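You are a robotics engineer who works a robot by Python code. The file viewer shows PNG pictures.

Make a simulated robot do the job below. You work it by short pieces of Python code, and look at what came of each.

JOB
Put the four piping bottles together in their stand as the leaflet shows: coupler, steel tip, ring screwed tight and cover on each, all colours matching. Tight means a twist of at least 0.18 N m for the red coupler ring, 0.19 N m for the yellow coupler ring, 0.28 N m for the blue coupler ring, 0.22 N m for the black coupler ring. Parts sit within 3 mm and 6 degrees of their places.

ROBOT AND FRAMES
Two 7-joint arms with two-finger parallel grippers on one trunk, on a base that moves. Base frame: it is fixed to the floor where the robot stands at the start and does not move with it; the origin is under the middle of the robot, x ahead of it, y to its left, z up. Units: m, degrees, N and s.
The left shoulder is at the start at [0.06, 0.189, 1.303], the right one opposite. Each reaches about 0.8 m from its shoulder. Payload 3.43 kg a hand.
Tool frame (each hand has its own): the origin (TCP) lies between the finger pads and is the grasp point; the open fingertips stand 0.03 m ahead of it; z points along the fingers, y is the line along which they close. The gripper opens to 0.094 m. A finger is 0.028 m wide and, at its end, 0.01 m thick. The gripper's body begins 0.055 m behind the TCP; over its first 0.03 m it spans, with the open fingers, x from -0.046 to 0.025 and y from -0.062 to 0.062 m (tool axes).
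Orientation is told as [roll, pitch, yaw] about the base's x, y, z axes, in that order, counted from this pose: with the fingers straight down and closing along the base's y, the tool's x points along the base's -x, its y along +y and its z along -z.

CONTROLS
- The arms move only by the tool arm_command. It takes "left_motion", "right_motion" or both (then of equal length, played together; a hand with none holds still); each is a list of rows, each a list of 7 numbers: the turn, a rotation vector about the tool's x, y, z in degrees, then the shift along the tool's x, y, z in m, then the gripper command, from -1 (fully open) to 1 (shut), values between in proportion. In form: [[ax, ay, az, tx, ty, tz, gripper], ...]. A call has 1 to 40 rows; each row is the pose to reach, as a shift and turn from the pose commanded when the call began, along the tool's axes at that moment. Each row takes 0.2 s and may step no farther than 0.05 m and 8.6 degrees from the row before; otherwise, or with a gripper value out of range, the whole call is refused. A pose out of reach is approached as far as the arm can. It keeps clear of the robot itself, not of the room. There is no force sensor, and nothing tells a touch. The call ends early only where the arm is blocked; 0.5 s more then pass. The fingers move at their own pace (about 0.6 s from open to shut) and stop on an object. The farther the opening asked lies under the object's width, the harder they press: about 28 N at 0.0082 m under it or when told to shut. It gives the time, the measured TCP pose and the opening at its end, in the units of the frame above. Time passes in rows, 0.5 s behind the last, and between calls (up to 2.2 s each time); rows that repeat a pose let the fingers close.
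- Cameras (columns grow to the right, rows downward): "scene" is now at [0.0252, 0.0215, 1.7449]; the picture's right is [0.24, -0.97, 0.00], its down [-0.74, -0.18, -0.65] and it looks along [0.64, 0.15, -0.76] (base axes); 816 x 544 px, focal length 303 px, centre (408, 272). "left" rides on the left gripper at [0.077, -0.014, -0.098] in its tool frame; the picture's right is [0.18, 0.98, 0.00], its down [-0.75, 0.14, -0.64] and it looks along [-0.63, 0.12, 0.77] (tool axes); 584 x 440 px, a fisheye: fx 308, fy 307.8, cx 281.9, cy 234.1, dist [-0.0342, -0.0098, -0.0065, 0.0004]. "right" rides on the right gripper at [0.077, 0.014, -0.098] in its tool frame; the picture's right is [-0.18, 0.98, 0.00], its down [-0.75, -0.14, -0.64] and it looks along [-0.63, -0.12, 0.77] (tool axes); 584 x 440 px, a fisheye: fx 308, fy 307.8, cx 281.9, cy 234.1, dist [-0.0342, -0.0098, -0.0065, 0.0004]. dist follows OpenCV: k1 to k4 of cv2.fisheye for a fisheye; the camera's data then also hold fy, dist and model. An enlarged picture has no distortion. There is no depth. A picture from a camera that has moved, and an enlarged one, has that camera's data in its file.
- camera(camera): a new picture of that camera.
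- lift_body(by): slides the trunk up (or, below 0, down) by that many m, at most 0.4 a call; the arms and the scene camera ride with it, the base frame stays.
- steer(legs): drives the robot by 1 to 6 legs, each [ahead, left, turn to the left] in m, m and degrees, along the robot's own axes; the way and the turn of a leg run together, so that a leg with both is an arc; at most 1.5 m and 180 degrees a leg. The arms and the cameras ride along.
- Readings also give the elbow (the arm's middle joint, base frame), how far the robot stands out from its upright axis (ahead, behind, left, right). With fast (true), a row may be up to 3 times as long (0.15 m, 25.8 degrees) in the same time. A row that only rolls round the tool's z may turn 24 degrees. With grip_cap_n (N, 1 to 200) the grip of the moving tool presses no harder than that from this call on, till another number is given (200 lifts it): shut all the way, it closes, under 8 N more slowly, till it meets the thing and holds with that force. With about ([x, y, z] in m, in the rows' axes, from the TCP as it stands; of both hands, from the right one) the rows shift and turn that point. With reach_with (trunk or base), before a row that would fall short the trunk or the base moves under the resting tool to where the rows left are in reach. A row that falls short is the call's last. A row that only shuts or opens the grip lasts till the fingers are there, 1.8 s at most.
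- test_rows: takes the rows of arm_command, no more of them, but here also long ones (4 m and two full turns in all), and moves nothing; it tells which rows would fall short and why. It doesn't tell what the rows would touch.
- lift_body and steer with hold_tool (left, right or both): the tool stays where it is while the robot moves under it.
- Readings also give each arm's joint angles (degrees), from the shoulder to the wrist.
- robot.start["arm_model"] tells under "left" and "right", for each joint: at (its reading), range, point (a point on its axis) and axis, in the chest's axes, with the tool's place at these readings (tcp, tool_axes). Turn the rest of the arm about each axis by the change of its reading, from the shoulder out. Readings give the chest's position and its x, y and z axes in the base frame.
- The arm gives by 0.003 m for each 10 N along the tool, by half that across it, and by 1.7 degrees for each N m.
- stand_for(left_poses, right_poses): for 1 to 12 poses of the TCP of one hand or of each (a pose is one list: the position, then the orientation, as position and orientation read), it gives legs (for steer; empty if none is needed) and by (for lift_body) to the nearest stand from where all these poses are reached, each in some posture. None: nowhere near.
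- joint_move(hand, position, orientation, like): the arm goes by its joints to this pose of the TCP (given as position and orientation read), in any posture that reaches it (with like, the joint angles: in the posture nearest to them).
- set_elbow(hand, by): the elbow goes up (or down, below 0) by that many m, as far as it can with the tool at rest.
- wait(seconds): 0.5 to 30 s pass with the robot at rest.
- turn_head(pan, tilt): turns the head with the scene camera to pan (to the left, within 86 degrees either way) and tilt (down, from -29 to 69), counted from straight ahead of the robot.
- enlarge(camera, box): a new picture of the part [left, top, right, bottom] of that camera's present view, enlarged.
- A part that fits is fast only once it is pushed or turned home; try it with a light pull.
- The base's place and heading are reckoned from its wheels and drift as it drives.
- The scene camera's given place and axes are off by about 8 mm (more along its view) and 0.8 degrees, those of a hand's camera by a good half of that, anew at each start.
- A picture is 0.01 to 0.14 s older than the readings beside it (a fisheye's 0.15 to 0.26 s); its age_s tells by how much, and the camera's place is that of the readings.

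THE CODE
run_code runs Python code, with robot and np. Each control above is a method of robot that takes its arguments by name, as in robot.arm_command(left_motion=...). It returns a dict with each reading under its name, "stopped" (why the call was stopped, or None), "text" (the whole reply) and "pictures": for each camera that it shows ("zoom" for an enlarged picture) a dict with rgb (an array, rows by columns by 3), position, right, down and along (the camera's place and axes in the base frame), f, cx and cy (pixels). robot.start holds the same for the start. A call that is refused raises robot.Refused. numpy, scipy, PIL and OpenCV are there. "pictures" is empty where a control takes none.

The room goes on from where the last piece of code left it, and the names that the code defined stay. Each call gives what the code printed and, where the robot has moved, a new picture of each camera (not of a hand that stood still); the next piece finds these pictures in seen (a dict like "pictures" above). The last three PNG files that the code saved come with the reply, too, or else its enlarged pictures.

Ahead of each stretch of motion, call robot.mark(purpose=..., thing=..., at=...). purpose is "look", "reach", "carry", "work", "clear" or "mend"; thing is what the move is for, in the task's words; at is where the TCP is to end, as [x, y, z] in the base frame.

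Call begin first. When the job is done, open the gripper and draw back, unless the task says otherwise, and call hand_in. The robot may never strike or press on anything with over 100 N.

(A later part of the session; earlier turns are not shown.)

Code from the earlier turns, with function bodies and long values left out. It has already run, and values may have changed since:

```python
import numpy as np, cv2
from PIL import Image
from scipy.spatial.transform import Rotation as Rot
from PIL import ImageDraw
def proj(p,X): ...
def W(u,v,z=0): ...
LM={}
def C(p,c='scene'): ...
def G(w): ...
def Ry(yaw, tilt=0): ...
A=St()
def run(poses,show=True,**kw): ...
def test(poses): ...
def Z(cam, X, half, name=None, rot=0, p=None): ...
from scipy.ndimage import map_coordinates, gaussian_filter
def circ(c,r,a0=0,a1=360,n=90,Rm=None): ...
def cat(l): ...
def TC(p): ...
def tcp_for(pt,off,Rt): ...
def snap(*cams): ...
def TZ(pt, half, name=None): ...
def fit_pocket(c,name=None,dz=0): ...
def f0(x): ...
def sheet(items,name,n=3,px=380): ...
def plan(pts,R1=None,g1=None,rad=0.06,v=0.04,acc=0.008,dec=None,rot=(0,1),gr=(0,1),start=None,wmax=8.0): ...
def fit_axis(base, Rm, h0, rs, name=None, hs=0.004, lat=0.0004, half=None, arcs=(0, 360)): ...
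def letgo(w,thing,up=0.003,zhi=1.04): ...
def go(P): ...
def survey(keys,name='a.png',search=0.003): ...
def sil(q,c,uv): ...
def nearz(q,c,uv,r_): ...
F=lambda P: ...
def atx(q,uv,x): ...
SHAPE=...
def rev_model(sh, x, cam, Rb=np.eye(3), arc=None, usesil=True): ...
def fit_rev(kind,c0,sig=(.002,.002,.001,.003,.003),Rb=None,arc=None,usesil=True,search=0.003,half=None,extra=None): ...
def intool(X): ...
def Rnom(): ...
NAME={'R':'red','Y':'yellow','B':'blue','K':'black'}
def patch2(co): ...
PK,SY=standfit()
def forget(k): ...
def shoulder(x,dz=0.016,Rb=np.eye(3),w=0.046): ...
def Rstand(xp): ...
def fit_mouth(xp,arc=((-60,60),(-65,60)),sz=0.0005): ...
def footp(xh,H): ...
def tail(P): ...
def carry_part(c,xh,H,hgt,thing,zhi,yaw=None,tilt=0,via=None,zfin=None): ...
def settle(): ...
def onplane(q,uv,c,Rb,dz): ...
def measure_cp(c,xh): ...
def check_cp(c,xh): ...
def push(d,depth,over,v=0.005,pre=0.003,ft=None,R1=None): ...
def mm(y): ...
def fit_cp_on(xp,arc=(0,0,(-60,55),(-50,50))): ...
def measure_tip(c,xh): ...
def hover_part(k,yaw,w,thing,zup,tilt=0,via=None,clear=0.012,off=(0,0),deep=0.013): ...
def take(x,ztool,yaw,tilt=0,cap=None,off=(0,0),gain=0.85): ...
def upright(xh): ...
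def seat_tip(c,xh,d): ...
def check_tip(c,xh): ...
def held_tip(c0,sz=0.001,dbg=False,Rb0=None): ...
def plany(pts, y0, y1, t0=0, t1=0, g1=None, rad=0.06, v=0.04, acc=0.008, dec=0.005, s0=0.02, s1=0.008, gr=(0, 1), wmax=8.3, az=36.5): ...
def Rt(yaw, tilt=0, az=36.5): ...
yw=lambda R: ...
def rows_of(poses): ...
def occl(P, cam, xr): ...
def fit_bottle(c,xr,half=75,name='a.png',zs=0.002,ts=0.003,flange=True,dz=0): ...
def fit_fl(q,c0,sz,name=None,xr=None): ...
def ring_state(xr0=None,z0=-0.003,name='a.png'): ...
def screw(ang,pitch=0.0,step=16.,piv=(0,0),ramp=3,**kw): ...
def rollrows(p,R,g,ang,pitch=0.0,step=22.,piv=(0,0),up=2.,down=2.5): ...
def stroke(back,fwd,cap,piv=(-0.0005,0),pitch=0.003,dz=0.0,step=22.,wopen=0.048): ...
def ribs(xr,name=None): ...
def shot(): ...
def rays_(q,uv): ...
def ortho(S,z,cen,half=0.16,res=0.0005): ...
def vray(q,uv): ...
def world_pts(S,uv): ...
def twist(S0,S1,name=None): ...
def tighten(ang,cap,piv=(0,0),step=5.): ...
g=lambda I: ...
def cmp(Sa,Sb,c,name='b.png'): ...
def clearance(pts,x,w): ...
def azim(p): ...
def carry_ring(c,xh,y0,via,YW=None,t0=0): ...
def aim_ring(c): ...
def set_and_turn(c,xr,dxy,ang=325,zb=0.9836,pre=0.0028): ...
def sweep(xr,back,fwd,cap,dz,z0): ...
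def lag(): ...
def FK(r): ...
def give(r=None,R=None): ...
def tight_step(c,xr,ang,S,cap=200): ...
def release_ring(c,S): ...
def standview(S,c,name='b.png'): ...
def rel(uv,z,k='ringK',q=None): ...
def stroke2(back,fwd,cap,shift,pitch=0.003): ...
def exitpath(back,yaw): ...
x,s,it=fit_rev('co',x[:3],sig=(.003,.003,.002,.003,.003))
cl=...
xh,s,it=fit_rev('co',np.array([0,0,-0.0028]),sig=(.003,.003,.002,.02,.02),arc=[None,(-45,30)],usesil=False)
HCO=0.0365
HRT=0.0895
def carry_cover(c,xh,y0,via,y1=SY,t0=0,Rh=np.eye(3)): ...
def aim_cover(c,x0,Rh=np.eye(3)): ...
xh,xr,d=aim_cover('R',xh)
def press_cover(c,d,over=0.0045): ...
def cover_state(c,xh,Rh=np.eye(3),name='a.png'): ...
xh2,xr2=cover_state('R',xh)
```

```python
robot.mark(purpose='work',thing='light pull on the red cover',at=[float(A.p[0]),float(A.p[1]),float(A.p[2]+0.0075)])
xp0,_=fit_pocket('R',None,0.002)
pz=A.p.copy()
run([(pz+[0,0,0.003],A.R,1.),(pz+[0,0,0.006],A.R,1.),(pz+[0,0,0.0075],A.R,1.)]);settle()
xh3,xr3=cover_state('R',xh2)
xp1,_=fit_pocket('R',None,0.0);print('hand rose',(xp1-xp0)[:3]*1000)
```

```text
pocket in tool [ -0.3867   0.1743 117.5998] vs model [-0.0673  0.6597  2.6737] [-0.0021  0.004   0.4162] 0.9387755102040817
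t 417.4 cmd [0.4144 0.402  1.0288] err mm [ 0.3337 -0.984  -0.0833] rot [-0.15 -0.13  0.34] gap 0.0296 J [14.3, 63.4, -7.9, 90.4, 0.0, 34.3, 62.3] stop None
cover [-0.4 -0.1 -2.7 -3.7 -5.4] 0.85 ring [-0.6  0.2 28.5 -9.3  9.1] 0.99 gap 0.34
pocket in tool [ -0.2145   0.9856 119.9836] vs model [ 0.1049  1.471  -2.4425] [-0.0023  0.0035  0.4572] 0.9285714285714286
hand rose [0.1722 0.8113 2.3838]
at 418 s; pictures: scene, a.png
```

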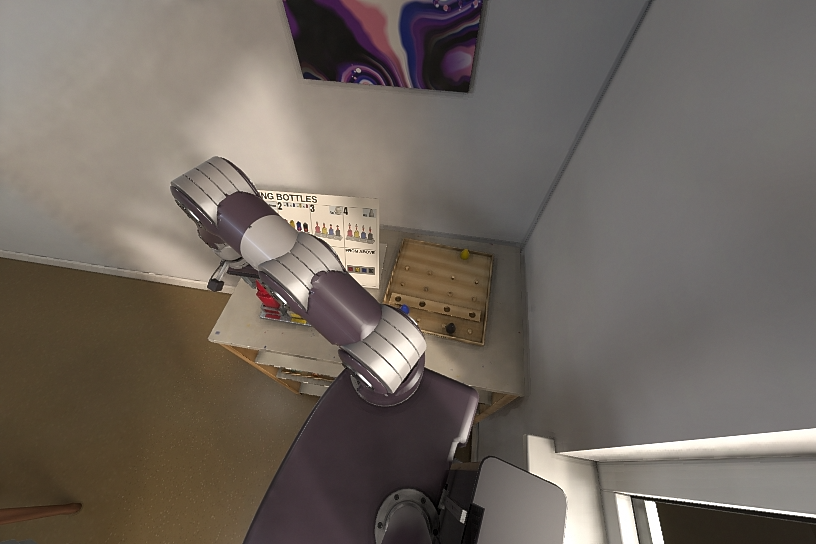

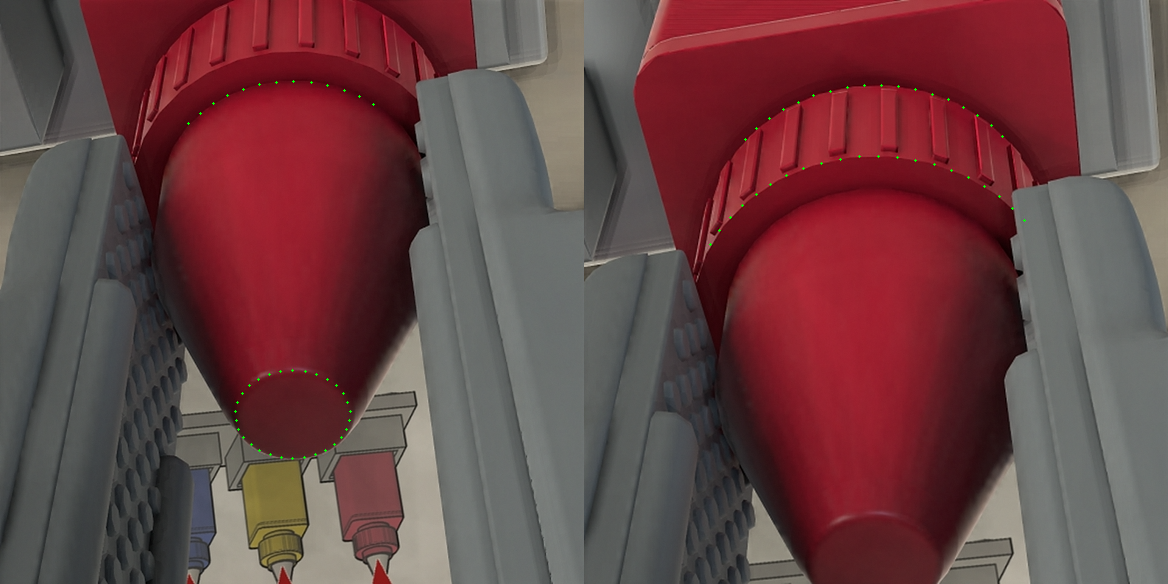

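```python
robot.mark(purpose='clear',thing='red cover',at=[float(A.p[0]),float(A.p[1]),1.08])
pz=A.p.copy()
run([(pz-[0,0,0.0018],A.R,1.),(pz-[0,0,0.003],A.R,1.),(pz-[0,0,0.003],A.R,G(0.044))]);snap();snap('scene')
z=Z('scene',LM['covY']-[0,0,0.02],20);qs=C(z,'scene')
I=Image.fromarray(qs['rgb']);d_=ImageDraw.Draw(I)
for u in proj(qs,cat([circ(LM['covY'],0.0052,n=24),circ(LM['covY']-[0,0,0.0365],0.015,n=24)])[0]): d_.ellipse([u[0]-1,u[1]-1,u[0]+1,u[1]+1],fill=(0,255,0))
I.point(lambda v:int(255*(v/255)**0.7)).save('a.png');qY=qs
z=Z('scene',LM['covB']-[0,0,0.02],20);qs=C(z,'scene')
I=Image.fromarray(qs['rgb']);d_=ImageDraw.Draw(I)
for u in proj(qs,cat([circ(LM['covB'],0.0052,n=24),circ(LM['covB']-[0,0,0.0365],0.015,n=24)])[0]): d_.ellipse([u[0]-1,u[1]-1,u[0]+1,u[1]+1],fill=(0,255,0))
I.point(lambda v:int(255*(v/255)**0.7)).save('b.png');qB=qs
print(A.r['chest position'])
```

```text
t 418.8 cmd [0.4144 0.402  1.0258] err mm [ 0.1337 -1.584  -0.3833] rot [-0.23 -0.19 -0.16] gap 0.0444 J [14.2, 63.7, -7.8, 90.1, 0.0, 34.2, 62.9] stop None
[0.3803, -0.1978, 1.3053]
at 419 s; pictures: scene, right, a.png, b.png
```

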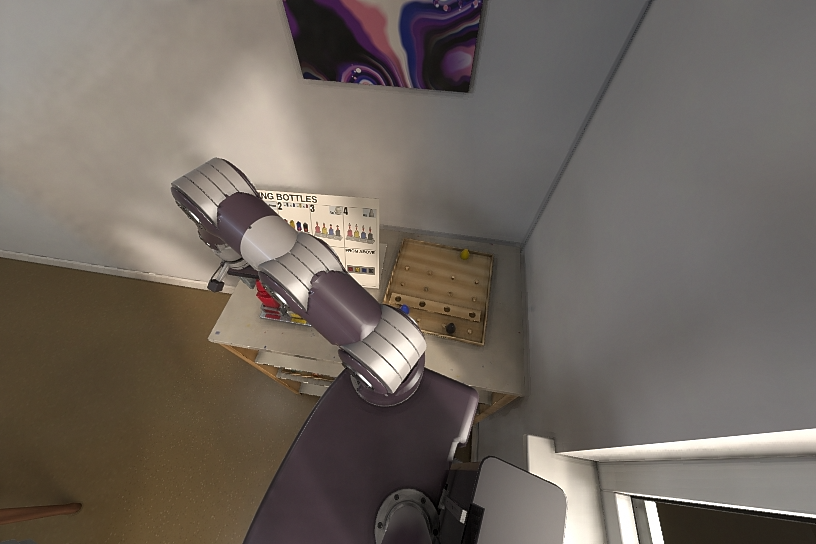

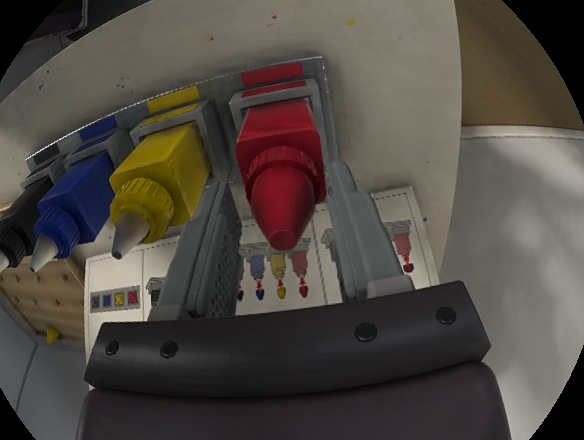

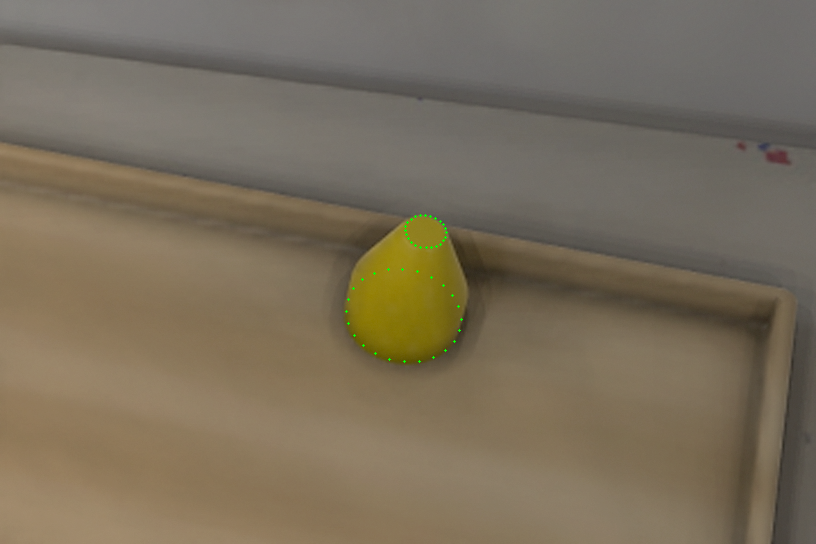

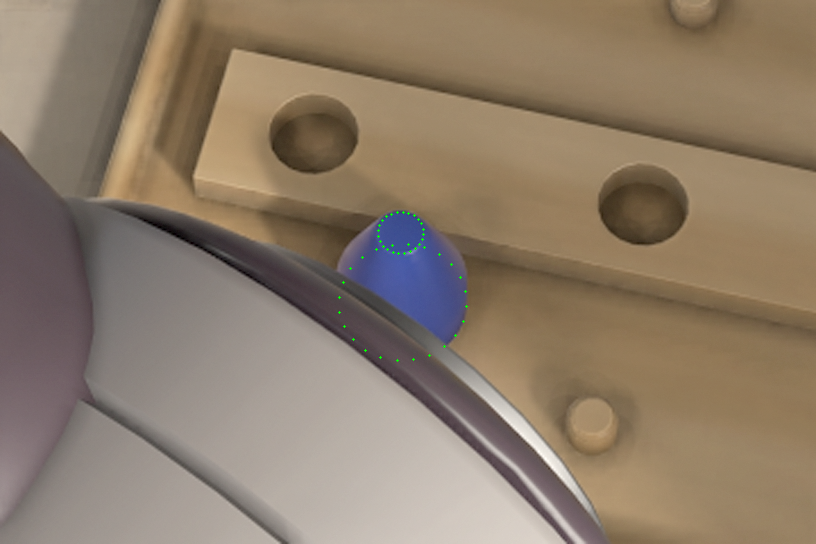

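```python
print('far rim floor',[rel(u,0.864,'covY',qY) for u in((200,212),(550,281),(700,311))],'top',[rel(u,0.875,'covY',qY) for u in((200,183),(550,251),(700,281))])
print('bar',[rel(u,0.873,'covB',qB) for u in((197,180),(550,255),(800,308))],'peg',rel((592,420),0.871,'covB',qB))
R1=Ry(36.5);tg=LM['covY']+[0,0,0.01+0.03]
P=tail(plan([np.r_[A.p[:2],1.082],W(0.38,0.66,1.08),tg+[0,0,0.055],tg],R1,G(0.042),rad=[0.015,0.08,0.035],rot=(0.17,0.88),gr=(0.25,0.7)))
t=test(P+[(tg-[0,0,0.042],R1,G(0.042))]);print(len(P),t)
assert 'every' in t
robot.mark(purpose='reach',thing='yellow cover',at=[float(tg[0]),float(tg[1]),0.899])
go(P);settle()
c0=intool(LM['covY'])
x,s,it=fit_rev('co',c0,sig=(.003,.003,.002,.003,.003))
print(x*1000,s, A.p+A.R@x[:3])
sheet([it],'a.png',n=1,px=584)
z=TZ(x[:3]+[-0.01,0,0.03],75,'b.png');qz=TC(z)
```

```text
far rim floor [array([-57.4,  21.4]), array([36.1, 20.1]), array([75.5, 19.4])] top [array([-58.8,  22.4]), array([33.9, 21.3]), array([73.1, 20.5])]
bar [array([-53.7,  15.4]), array([31.7, 15.5]), array([91. , 15.6])] peg [ 50. -22.]
29 every row is in reach
t 425.7 cmd [1.0139 0.1559 0.9407] err mm [1.7438 0.3215 0.2279] rot [ 0.12 -0.16  0.  ] gap 0.0426 J [93.4, 86.2, -6.9, 55.4, 0.1, 45.0, -12.9] stop None
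[ 1.6478  1.0201 36.7889 -2.9257 -0.2514] 0.8592592592592593 [1.0119 0.1557 0.9039]
at 426 s; pictures: scene, right, a.png, b.png
```

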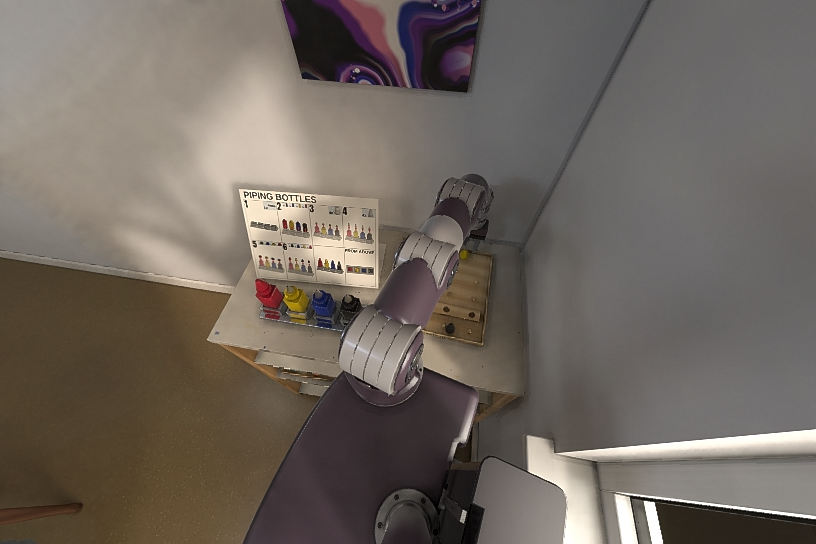

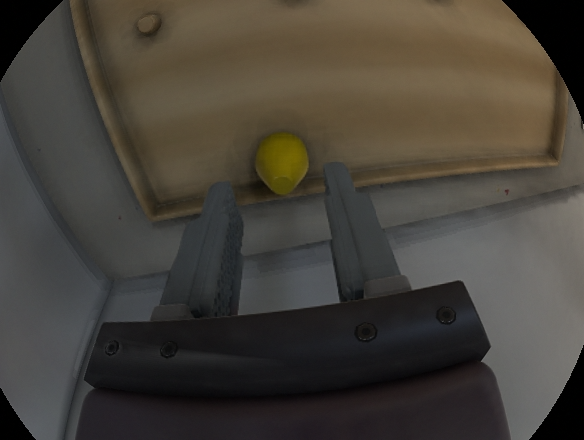

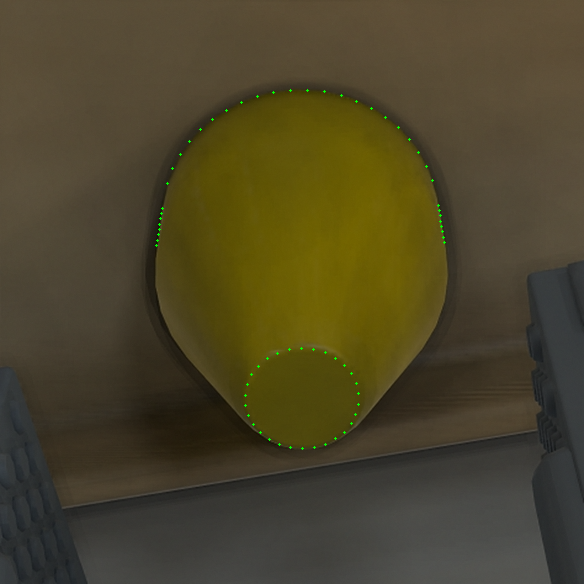

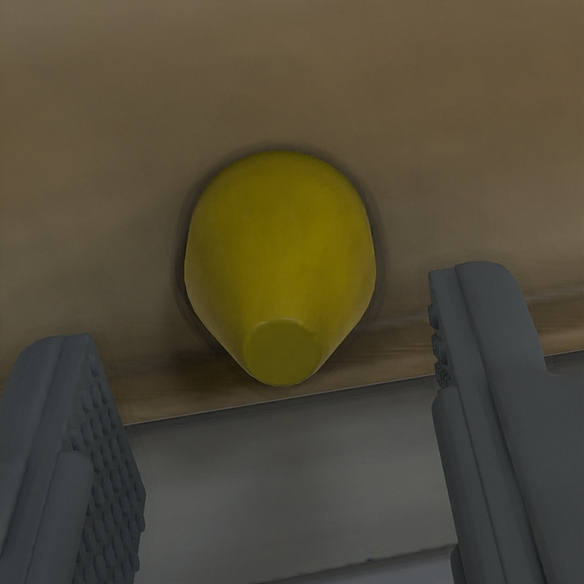

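```python
take(x+[-0.0003,0,0.0005,0,0],-0.0028,36.5,cap=200)
xh,s,it=fit_rev('co',np.array([0,0,-0.0028]),sig=(.003,.003,.002,.02,.02),arc=[None,(-45,30)],usesil=False)
print(xh*1000,s);sheet([it],'a.png',n=1,px=584)
```

```text
t 428.3 cmd [1.0124 0.1559 0.9006] err mm [0.9805 0.906  0.9168] rot [ 0.  0. -0.] gap 0.0294 J [93.3, 93.7, -7.2, 47.7, 0.0, 45.7, -12.7] stop None
[ -0.058    1.4782  -3.8249  47.6697 -11.8864] 0.9036144578313253
at 428 s; pictures: scene, right, a.png
```

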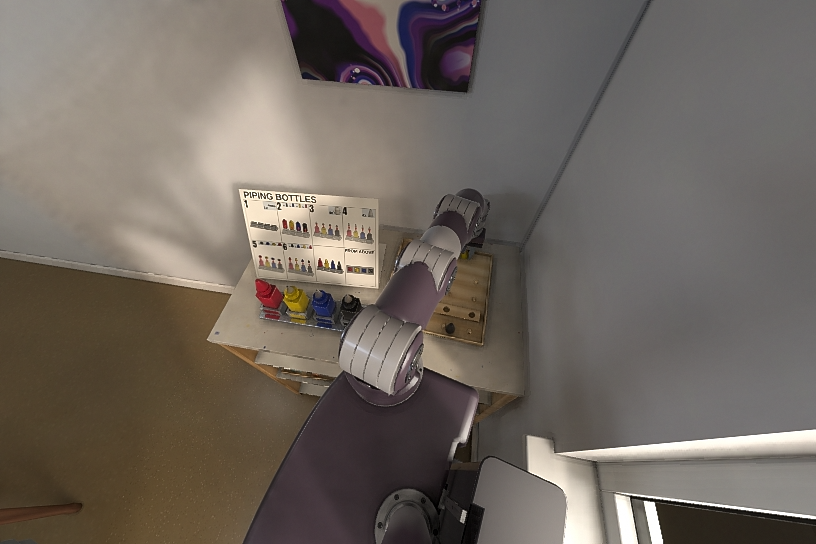

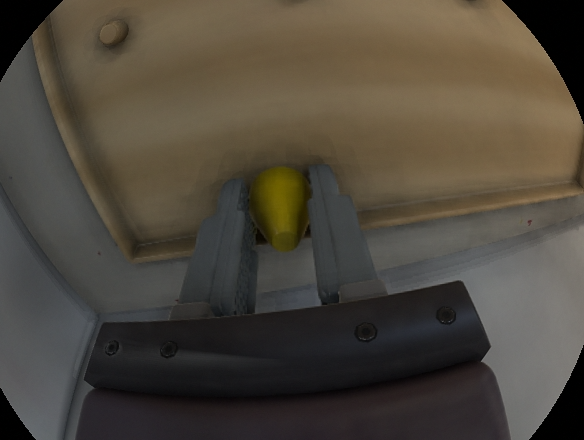

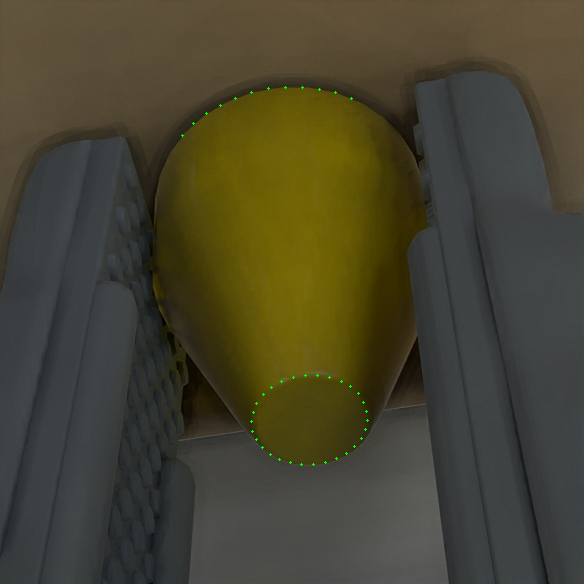

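```python
Rh=Rot.from_rotvec([0.047,0,0]).as_matrix()
carry_cover('Y',xh,36.5,[W(0.38,0.65,0)],Rh=Rh)
xh,xr,d=aim_cover('Y',xh,Rh)
```

```text
t 434.6 cmd [0.4704 0.3359 1.056 ] err mm [ 0.4677 -0.647  -0.8671] rot [ 0.07 -0.07  0.14] gap 0.0293 J [20.7, 44.3, 6.9, 106.9, 4.4, 19.6, 52.0] stop None
cover [-0.1543  1.651  -3.7988  4.3563 -9.5857] 0.88
ring [ 0.2647 -0.2384 56.8296  0.1455  8.0827] 0.87 vs model [ 0.3227  1.2903 -3.2749]
foot [-0.5037 -0.2227 32.6515] d tool [ 0.7684 -0.0158 24.1781] d world [ -1.3097   0.3606 -24.1522]
at 435 s; pictures: scene, right, a.png
```

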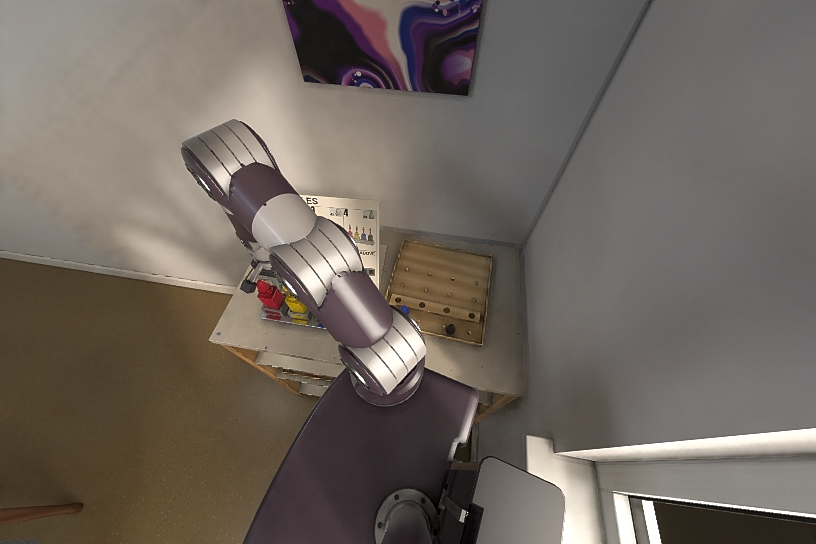

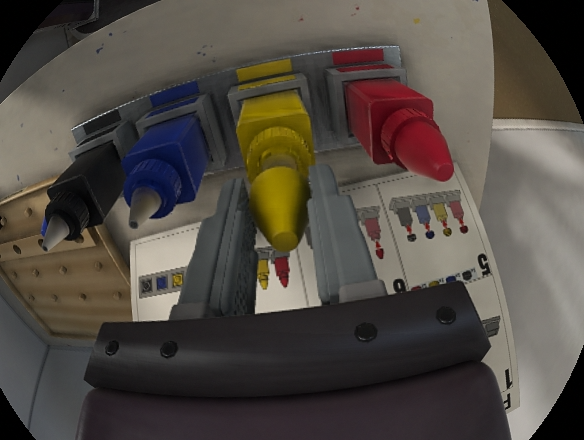

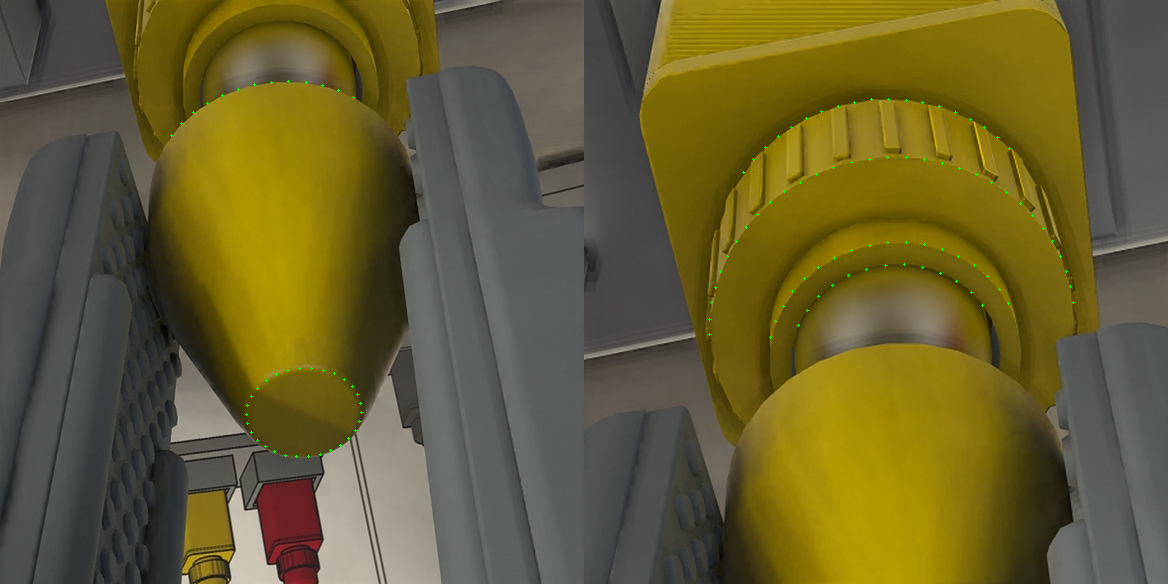

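```python
def pull_test(c,xh2,Rh):
    robot.mark(purpose='work',thing='light pull on the '+NAME[c]+' cover',at=[float(A.p[0]),float(A.p[1]),float(A.p[2]+0.0075)])
    xp0,_=fit_pocket(c,None,0.004);pz=A.p.copy()
    run([(pz+[0,0,0.003],A.R,1.),(pz+[0,0,0.006],A.R,1.),(pz+[0,0,0.0075],A.R,1.)]);settle()
    xh3,xr3=cover_state(c,xh2,Rh);xp1,_=fit_pocket(c,None,-0.002);up=(xp1-xp0)[2];print('hand rose',up*1000);return up
press_cover('Y',np.array([0.0005,0.0,d[2]]))
xh2,xr2=cover_state('Y',xh,Rh,'b.png')
up=pull_test('Y',xh2,Rh)
```

```text
t 437.6 cmd [0.4693 0.3365 1.0216] err mm [ 0.8825 -1.5927  3.2843] rot [ 0.21 -0.08  0.14] gap 0.0293 J [20.5, 48.6, 8.4, 104.3, 5.0, 16.3, 51.6] stop None
cover [ -0.2   1.5  -3.8   1.7 -11.4] 0.88 ring [-0.7  0.  27.3  0.   4.8] 1.0 gap 0.43
pocket in tool [ -0.9324  -4.5296 117.8213] vs model [-0.3744  0.7248  2.6825] [-0.0013 -0.002   0.0028] 0.9846938775510204
t 438.9 cmd [0.4693 0.3365 1.0291] err mm [ 0.6825 -0.7927 -1.2157] rot [ 0.07 -0.07  0.14] gap 0.0293 J [20.6, 48.1, 8.4, 104.6, 5.1, 16.7, 51.4] stop None
cover [-0.2  1.5 -3.8  1.2 -9.8] 0.88 ring [-0.7  0.  27.3 -0.   4.8] 1.0 gap 0.38
pocket in tool [ -0.9014  -4.6958 119.9587] vs model [-0.3434  0.9111 -2.6718] [-0.0016  0.0022  0.084 ] 0.9642857142857143
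hand rose 2.137413492928106
at 439 s; pictures: scene, right, b.png, a.png
```

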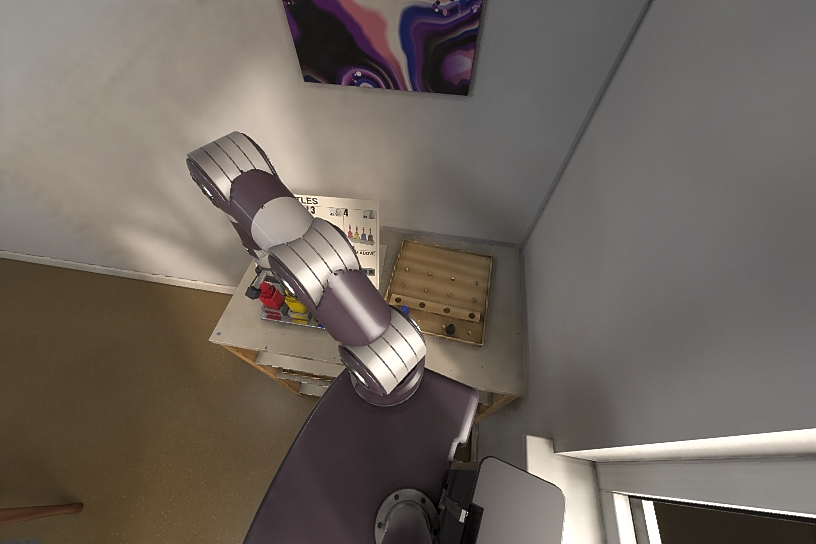

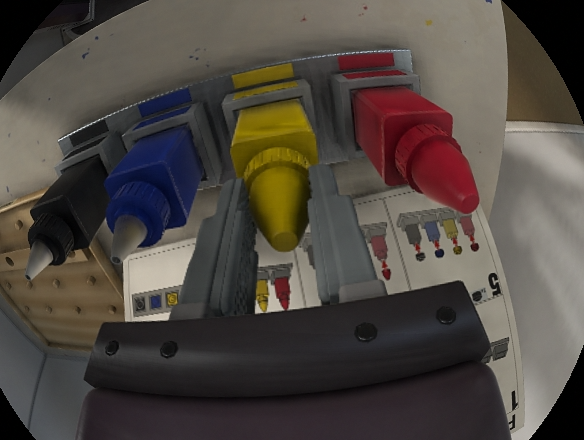

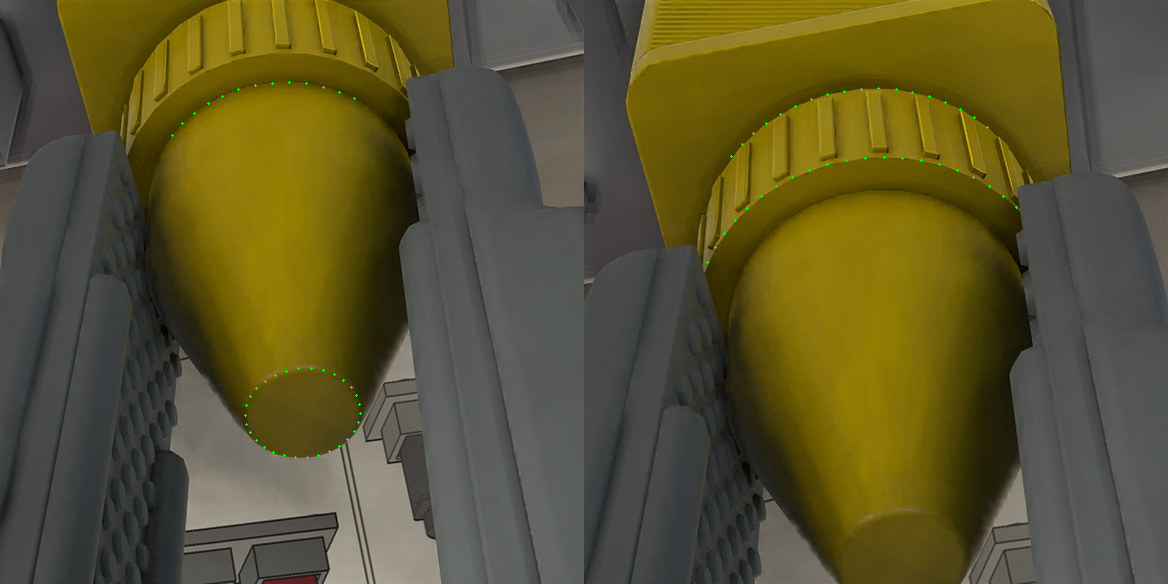

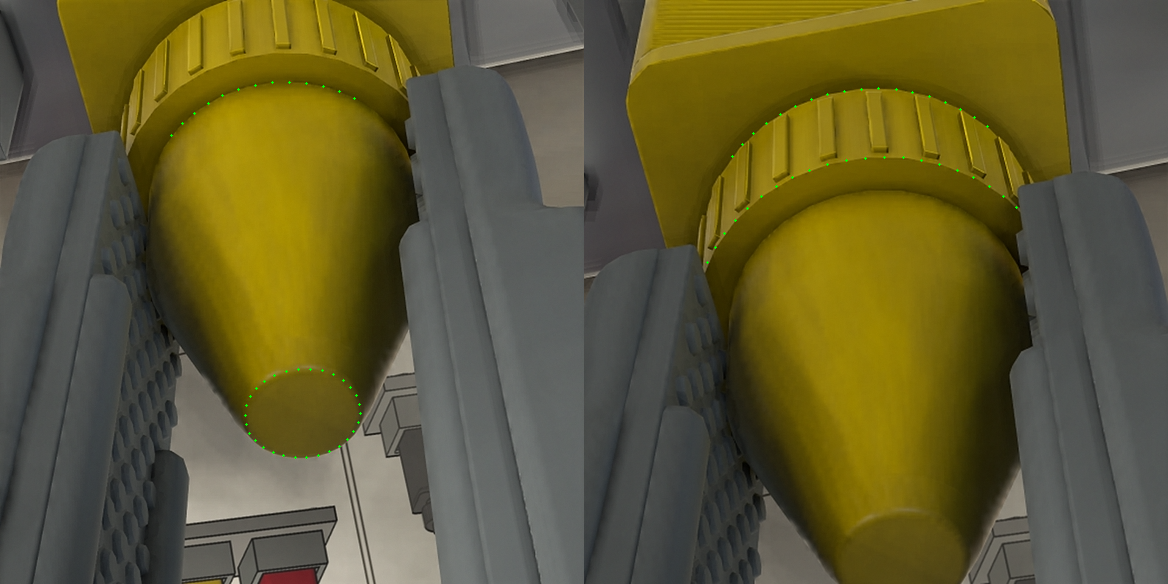

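```python
def setback(c,up):
    robot.mark(purpose='clear',thing=NAME[c]+' cover',at=[float(A.p[0]),float(A.p[1]),1.08]);pz=A.p.copy();dn=up+0.0006
    run([(pz-[0,0,dn*0.6],A.R,1.),(pz-[0,0,dn],A.R,1.),(pz-[0,0,dn],A.R,G(0.044))],show=False)
def to_cover(k,c,via,off,w=0.042,yaw=36.5):
    R1=Ry(yaw);tg=LM[k]+[0,0,0.012+0.03]-R1@[off,0,0]
    P=tail(plan([np.r_[A.p[:2],1.085]]+via+[tg+[0,0,0.05],tg],R1,G(w),rad=[0.015]+[0.05]*len(via)+[0.03],rot=(0.25,0.88),gr=(0.3,0.7)))
    robot.mark(purpose='reach',thing=NAME[c]+' cover',at=[float(tg[0]),float(tg[1]),0.905])
    go(P);settle()
    x,s,it=fit_rev('co',intool(LM[k]),sig=(.003,.003,.002,.003,.003));print(x*1000,s, A.p+A.R@x[:3])
    sheet([it],'a.png',n=1,px=584);z=TZ(x[:3]+[0,0,0.03],80,'b.png');return x,TC(z)
setback('Y',up)
x,qz=to_cover('covB','B',[W(0.33,0.61,1.085)],-0.003)
```

```text
t 444.6 cmd [0.7098 0.1267 0.9424] err mm [1.3749 0.0572 0.8522] rot [ 0.14 -0.02  0.2 ] gap 0.0421 J [72.7, 25.5, 64.5, 89.1, 10.9, 0.8, -3.1] stop None
[-1.4997  1.2985 39.6991  8.3496  4.4616] 0.888888888888889 [0.7103 0.1287 0.9027]
at 445 s; pictures: scene, right, a.png, b.png
```

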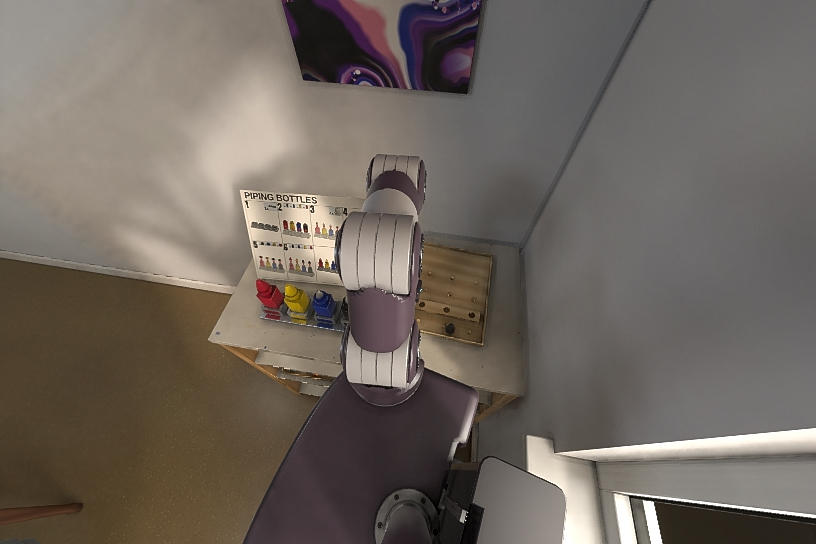

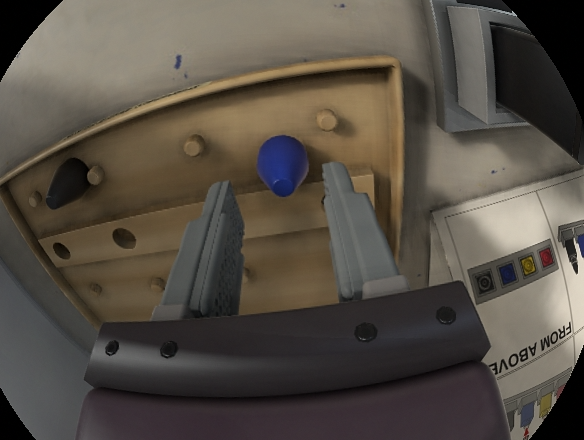

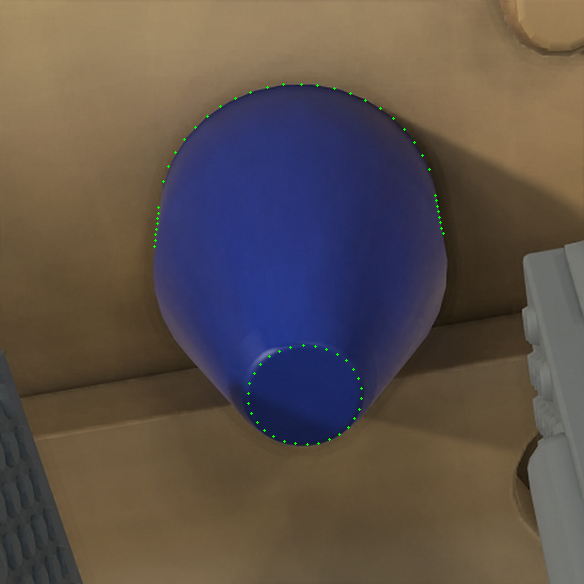

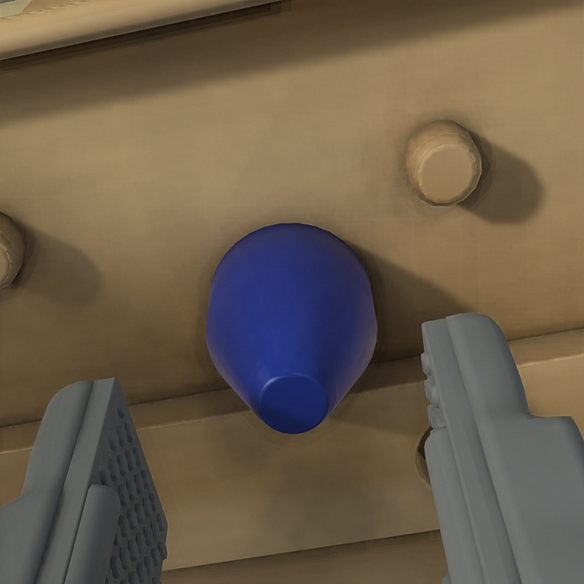

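```python
f=lambda uv,dz:onplane(qz,uv,x[:3],np.eye(3),dz)
print('bar floor',[f(u,0.0365) for u in((130,403),(215,390),(400,359),(570,331))])
print('bar top',[f(u,0.0275) for u in((140,430),(225,414),(400,386),(570,355))])
print('peg top',f((445,176),0.0295),'base',f((443,157),0.0365),'edge',f((443,120),0.0365),f((443,207),0.0305))
```

```text
bar floor [array([-14.7, -35.4,  36.5]), array([-15.1, -18.2,  36.5]), array([-15.4,  18.3,  36.5]), array([-15.7,  50.6,  36.5])]
bar top [array([-15.8, -32.7,  27.5]), array([-15.5, -15.9,  27.5]), array([-16. ,  17.4,  27.5]), array([-15.6,  48.5,  27.5])]
peg top [20.2 29.3 29.5] base [20.9 29.9 36.5] edge [26.9 30.5 36.5] [14.8 28.6 30.5]
at 445 s; pictures: none, as the robot has not moved
```

```python
take(x,0.0034,36.5,cap=200,off=(-0.0025,0))
xh,s,it=fit_rev('co',np.array([-0.0025,0,0.0034]),sig=(.003,.003,.002,.03,.03),arc=[None,(-50,38)],usesil=False)
print(xh*1000,s);sheet([it],'a.png',n=1,px=584)
```

```text
t 447.7 cmd [0.7085 0.1271 0.9061] err mm [ 1.6149 -1.7243  0.6513] rot [0.08 0.06 0.1 ] gap 0.0293 J [72.4, 30.4, 70.4, 79.0, 11.8, 0.1, -3.7] stop None
[ -2.3255  -1.8055   1.7731   0.5079 -17.8867] 0.689655172413793
at 448 s; pictures: scene, right, a.png
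```

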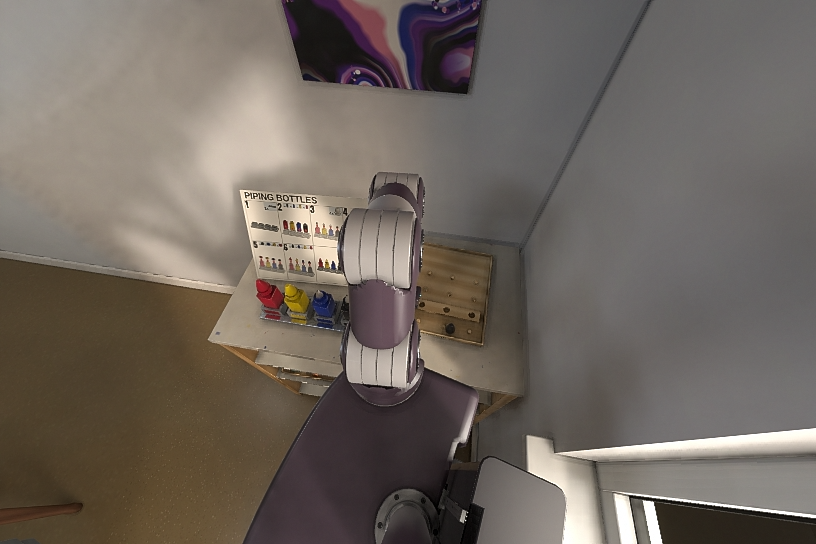

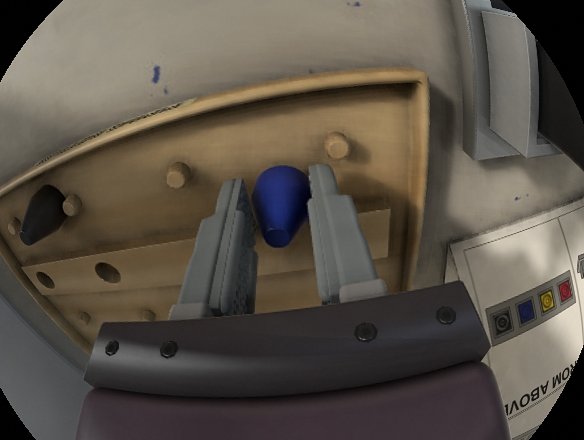

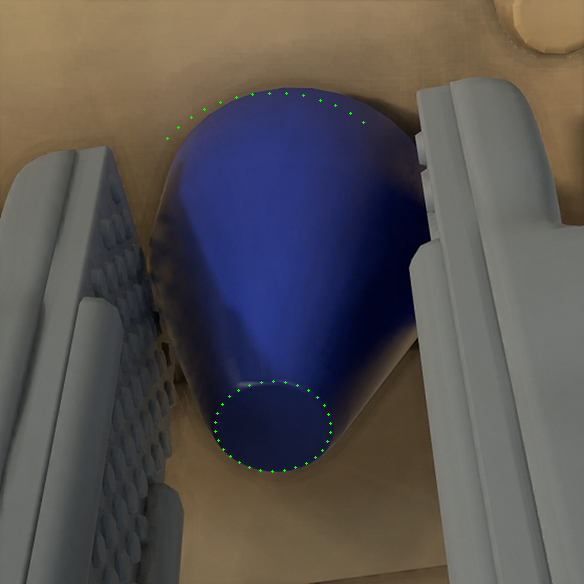

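```python
def held_cover(c0,name='a.png'):
    res=[]
    for tx in (0,-0.04,-0.08,-0.12,0.04,0.08,0.12):
        Rb=Rot.from_rotvec([tx,0,0]).as_matrix()
        xh,s,it=fit_rev('co',np.array(c0[:3]),sig=(.003,.003,.002,.06,.06),Rb=Rb,arc=[None,(-55,42)],usesil=False,search=0.001);xh[3]+=tx
        q=it[0];im=gaussian_filter(q['rgb'].astype(float),(1,1,0));gm=np.sqrt((np.gradient(im,axis=0)**2+np.gradient(im,axis=1)**2).sum(-1))
        u=proj(q,it[1]);e=np.sqrt(map_coordinates(gm,[u[:,1],u[:,0]],order=1,mode='nearest')).mean();res.append((e*s,xh,s,it))
    _,xh,s,it=max(res,key=lambda r_:r_[0]);print('held',(xh*1000).round(1),round(s,2),[round(r_[1][3]*1000) for r_ in res]);sheet([it],name,n=1,px=584);return xh
xh=held_cover(xh)
```

```text
held [ -1.8  -1.7   1.1 -71.8 -14.1] 0.83 [-28, -72, -74, -76, 4, 61, 85]
at 448 s; pictures: a.png
```

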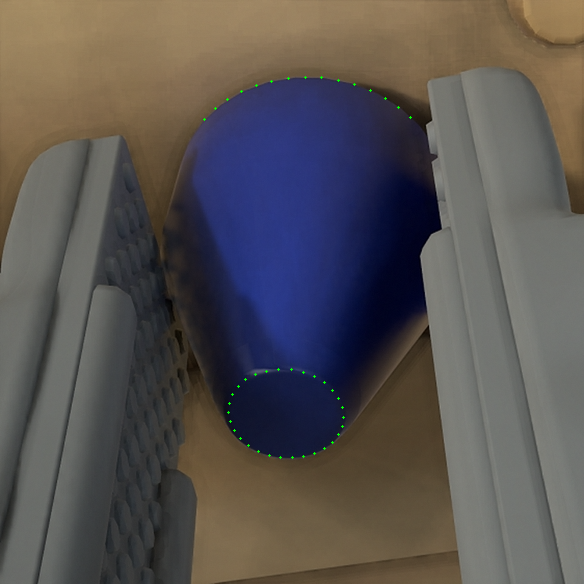

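```python
Rh=Rot.from_rotvec([-0.068,0,0]).as_matrix()
carry_cover('B',xh,36.5,[A.p.copy()],Rh=Rh)
xh,xr,d=aim_cover('B',xh,Rh)
```

```text
t 452.1 cmd [0.5218 0.2723 1.0609] err mm [-0.5367  0.3191 -1.3656] rot [0.07 0.06 0.24] gap 0.0293 J [25.9, 12.3, 56.9, 85.3, -5.1, 28.4, 55.3] stop None
cover [ -1.9181  -1.5799   1.0215  -2.4842 -10.228 ] 0.88
ring [-1.1843  3.0254 61.7982 -0.0782  4.4821] 0.93 vs model [ 0.6459  0.3435 -3.1781]
foot [-2.2905  0.9907 37.429 ] d tool [ 1.1061  2.0348 24.3692] d world [ -1.0867  -0.4273 -24.4512]
at 453 s; pictures: scene, right, a.png
```

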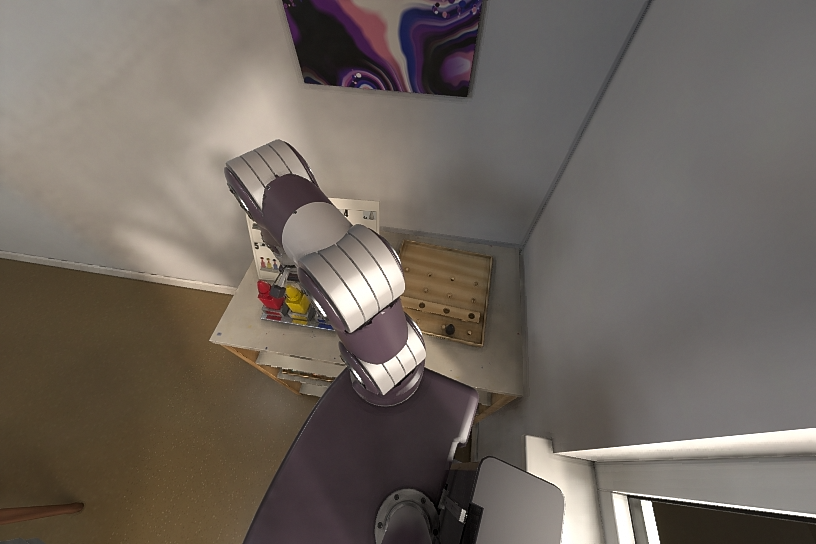

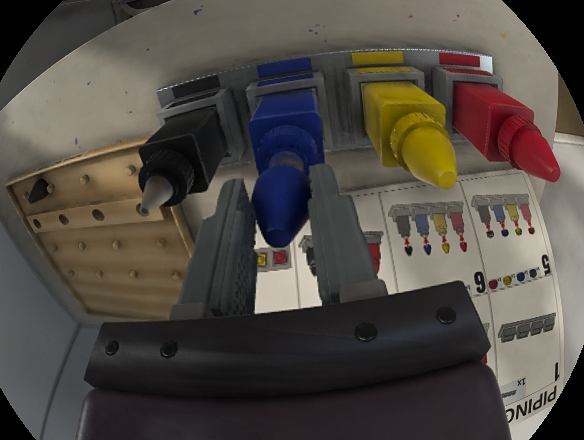

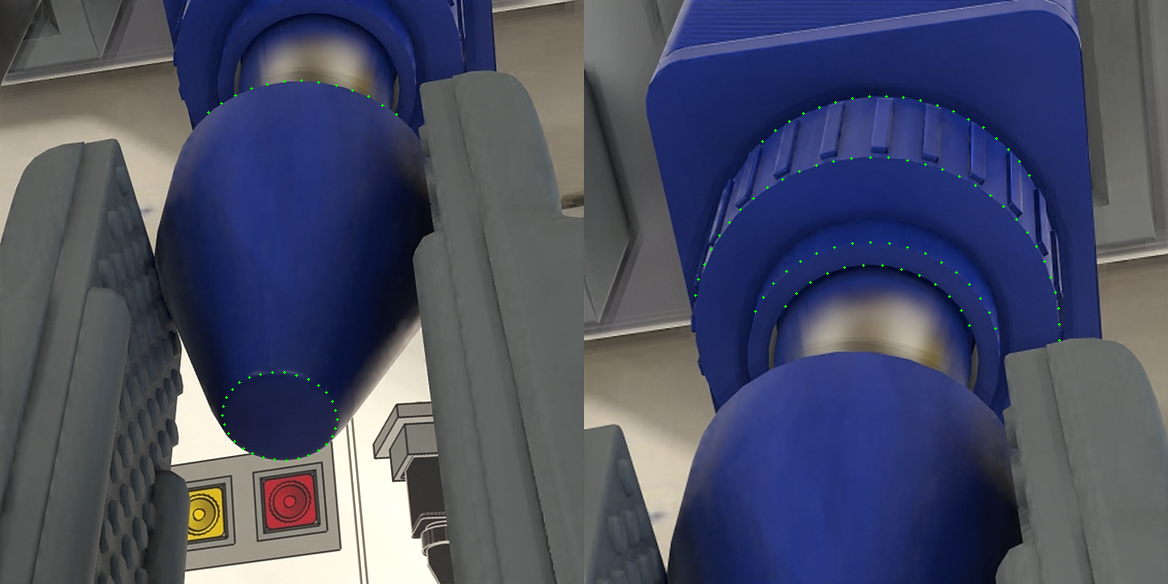

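```python
press_cover('B',d-[0.0003,0,0])
xh2,xr2=cover_state('B',xh,Rh,'b.png')
gap=xr2[2]+0.0057-(xh2[2]+HCO*0.998)
assert gap<0.001
up=pull_test('B',xh2,Rh)
```

```text
t 455.0 cmd [0.521  0.272  1.0262] err mm [0.9208 0.153  4.4856] rot [ 0.19 -0.23  0.24] gap 0.0293 J [25.7, 17.4, 58.4, 82.3, -6.0, 24.9, 56.6] stop None
cover [ -2.   -1.4   0.8   5.7 -12.1] 0.84 ring [-2.4  0.5 32.   0.   5.2] 0.94 gap 0.4
pocket in tool [ -2.5735   6.3572 121.735 ] vs model [0.0629 0.3218 2.0112] [-0.0017  0.0037  0.216 ] 0.9285714285714286
t 456.5 cmd [0.521  0.272  1.0337] err mm [-0.0792 -0.647  -0.0144] rot [-0.   -0.    0.24] gap 0.0293 J [25.8, 16.6, 58.3, 82.9, -5.7, 25.2, 56.1] stop None
cover [ -2.   -1.2   0.9  11.1 -11.8] 0.85 ring [-2.5  0.6 32.  -0.   6.9] 0.94 gap 0.39
pocket in tool [ -2.3919   6.8131 125.0179] vs model [ 0.2445  0.268  -2.1886] [-0.0017  0.0035  0.2785] 0.9591836734693877
hand rose 3.2828820540520693
at 457 s; pictures: scene, right, b.png, a.png
```

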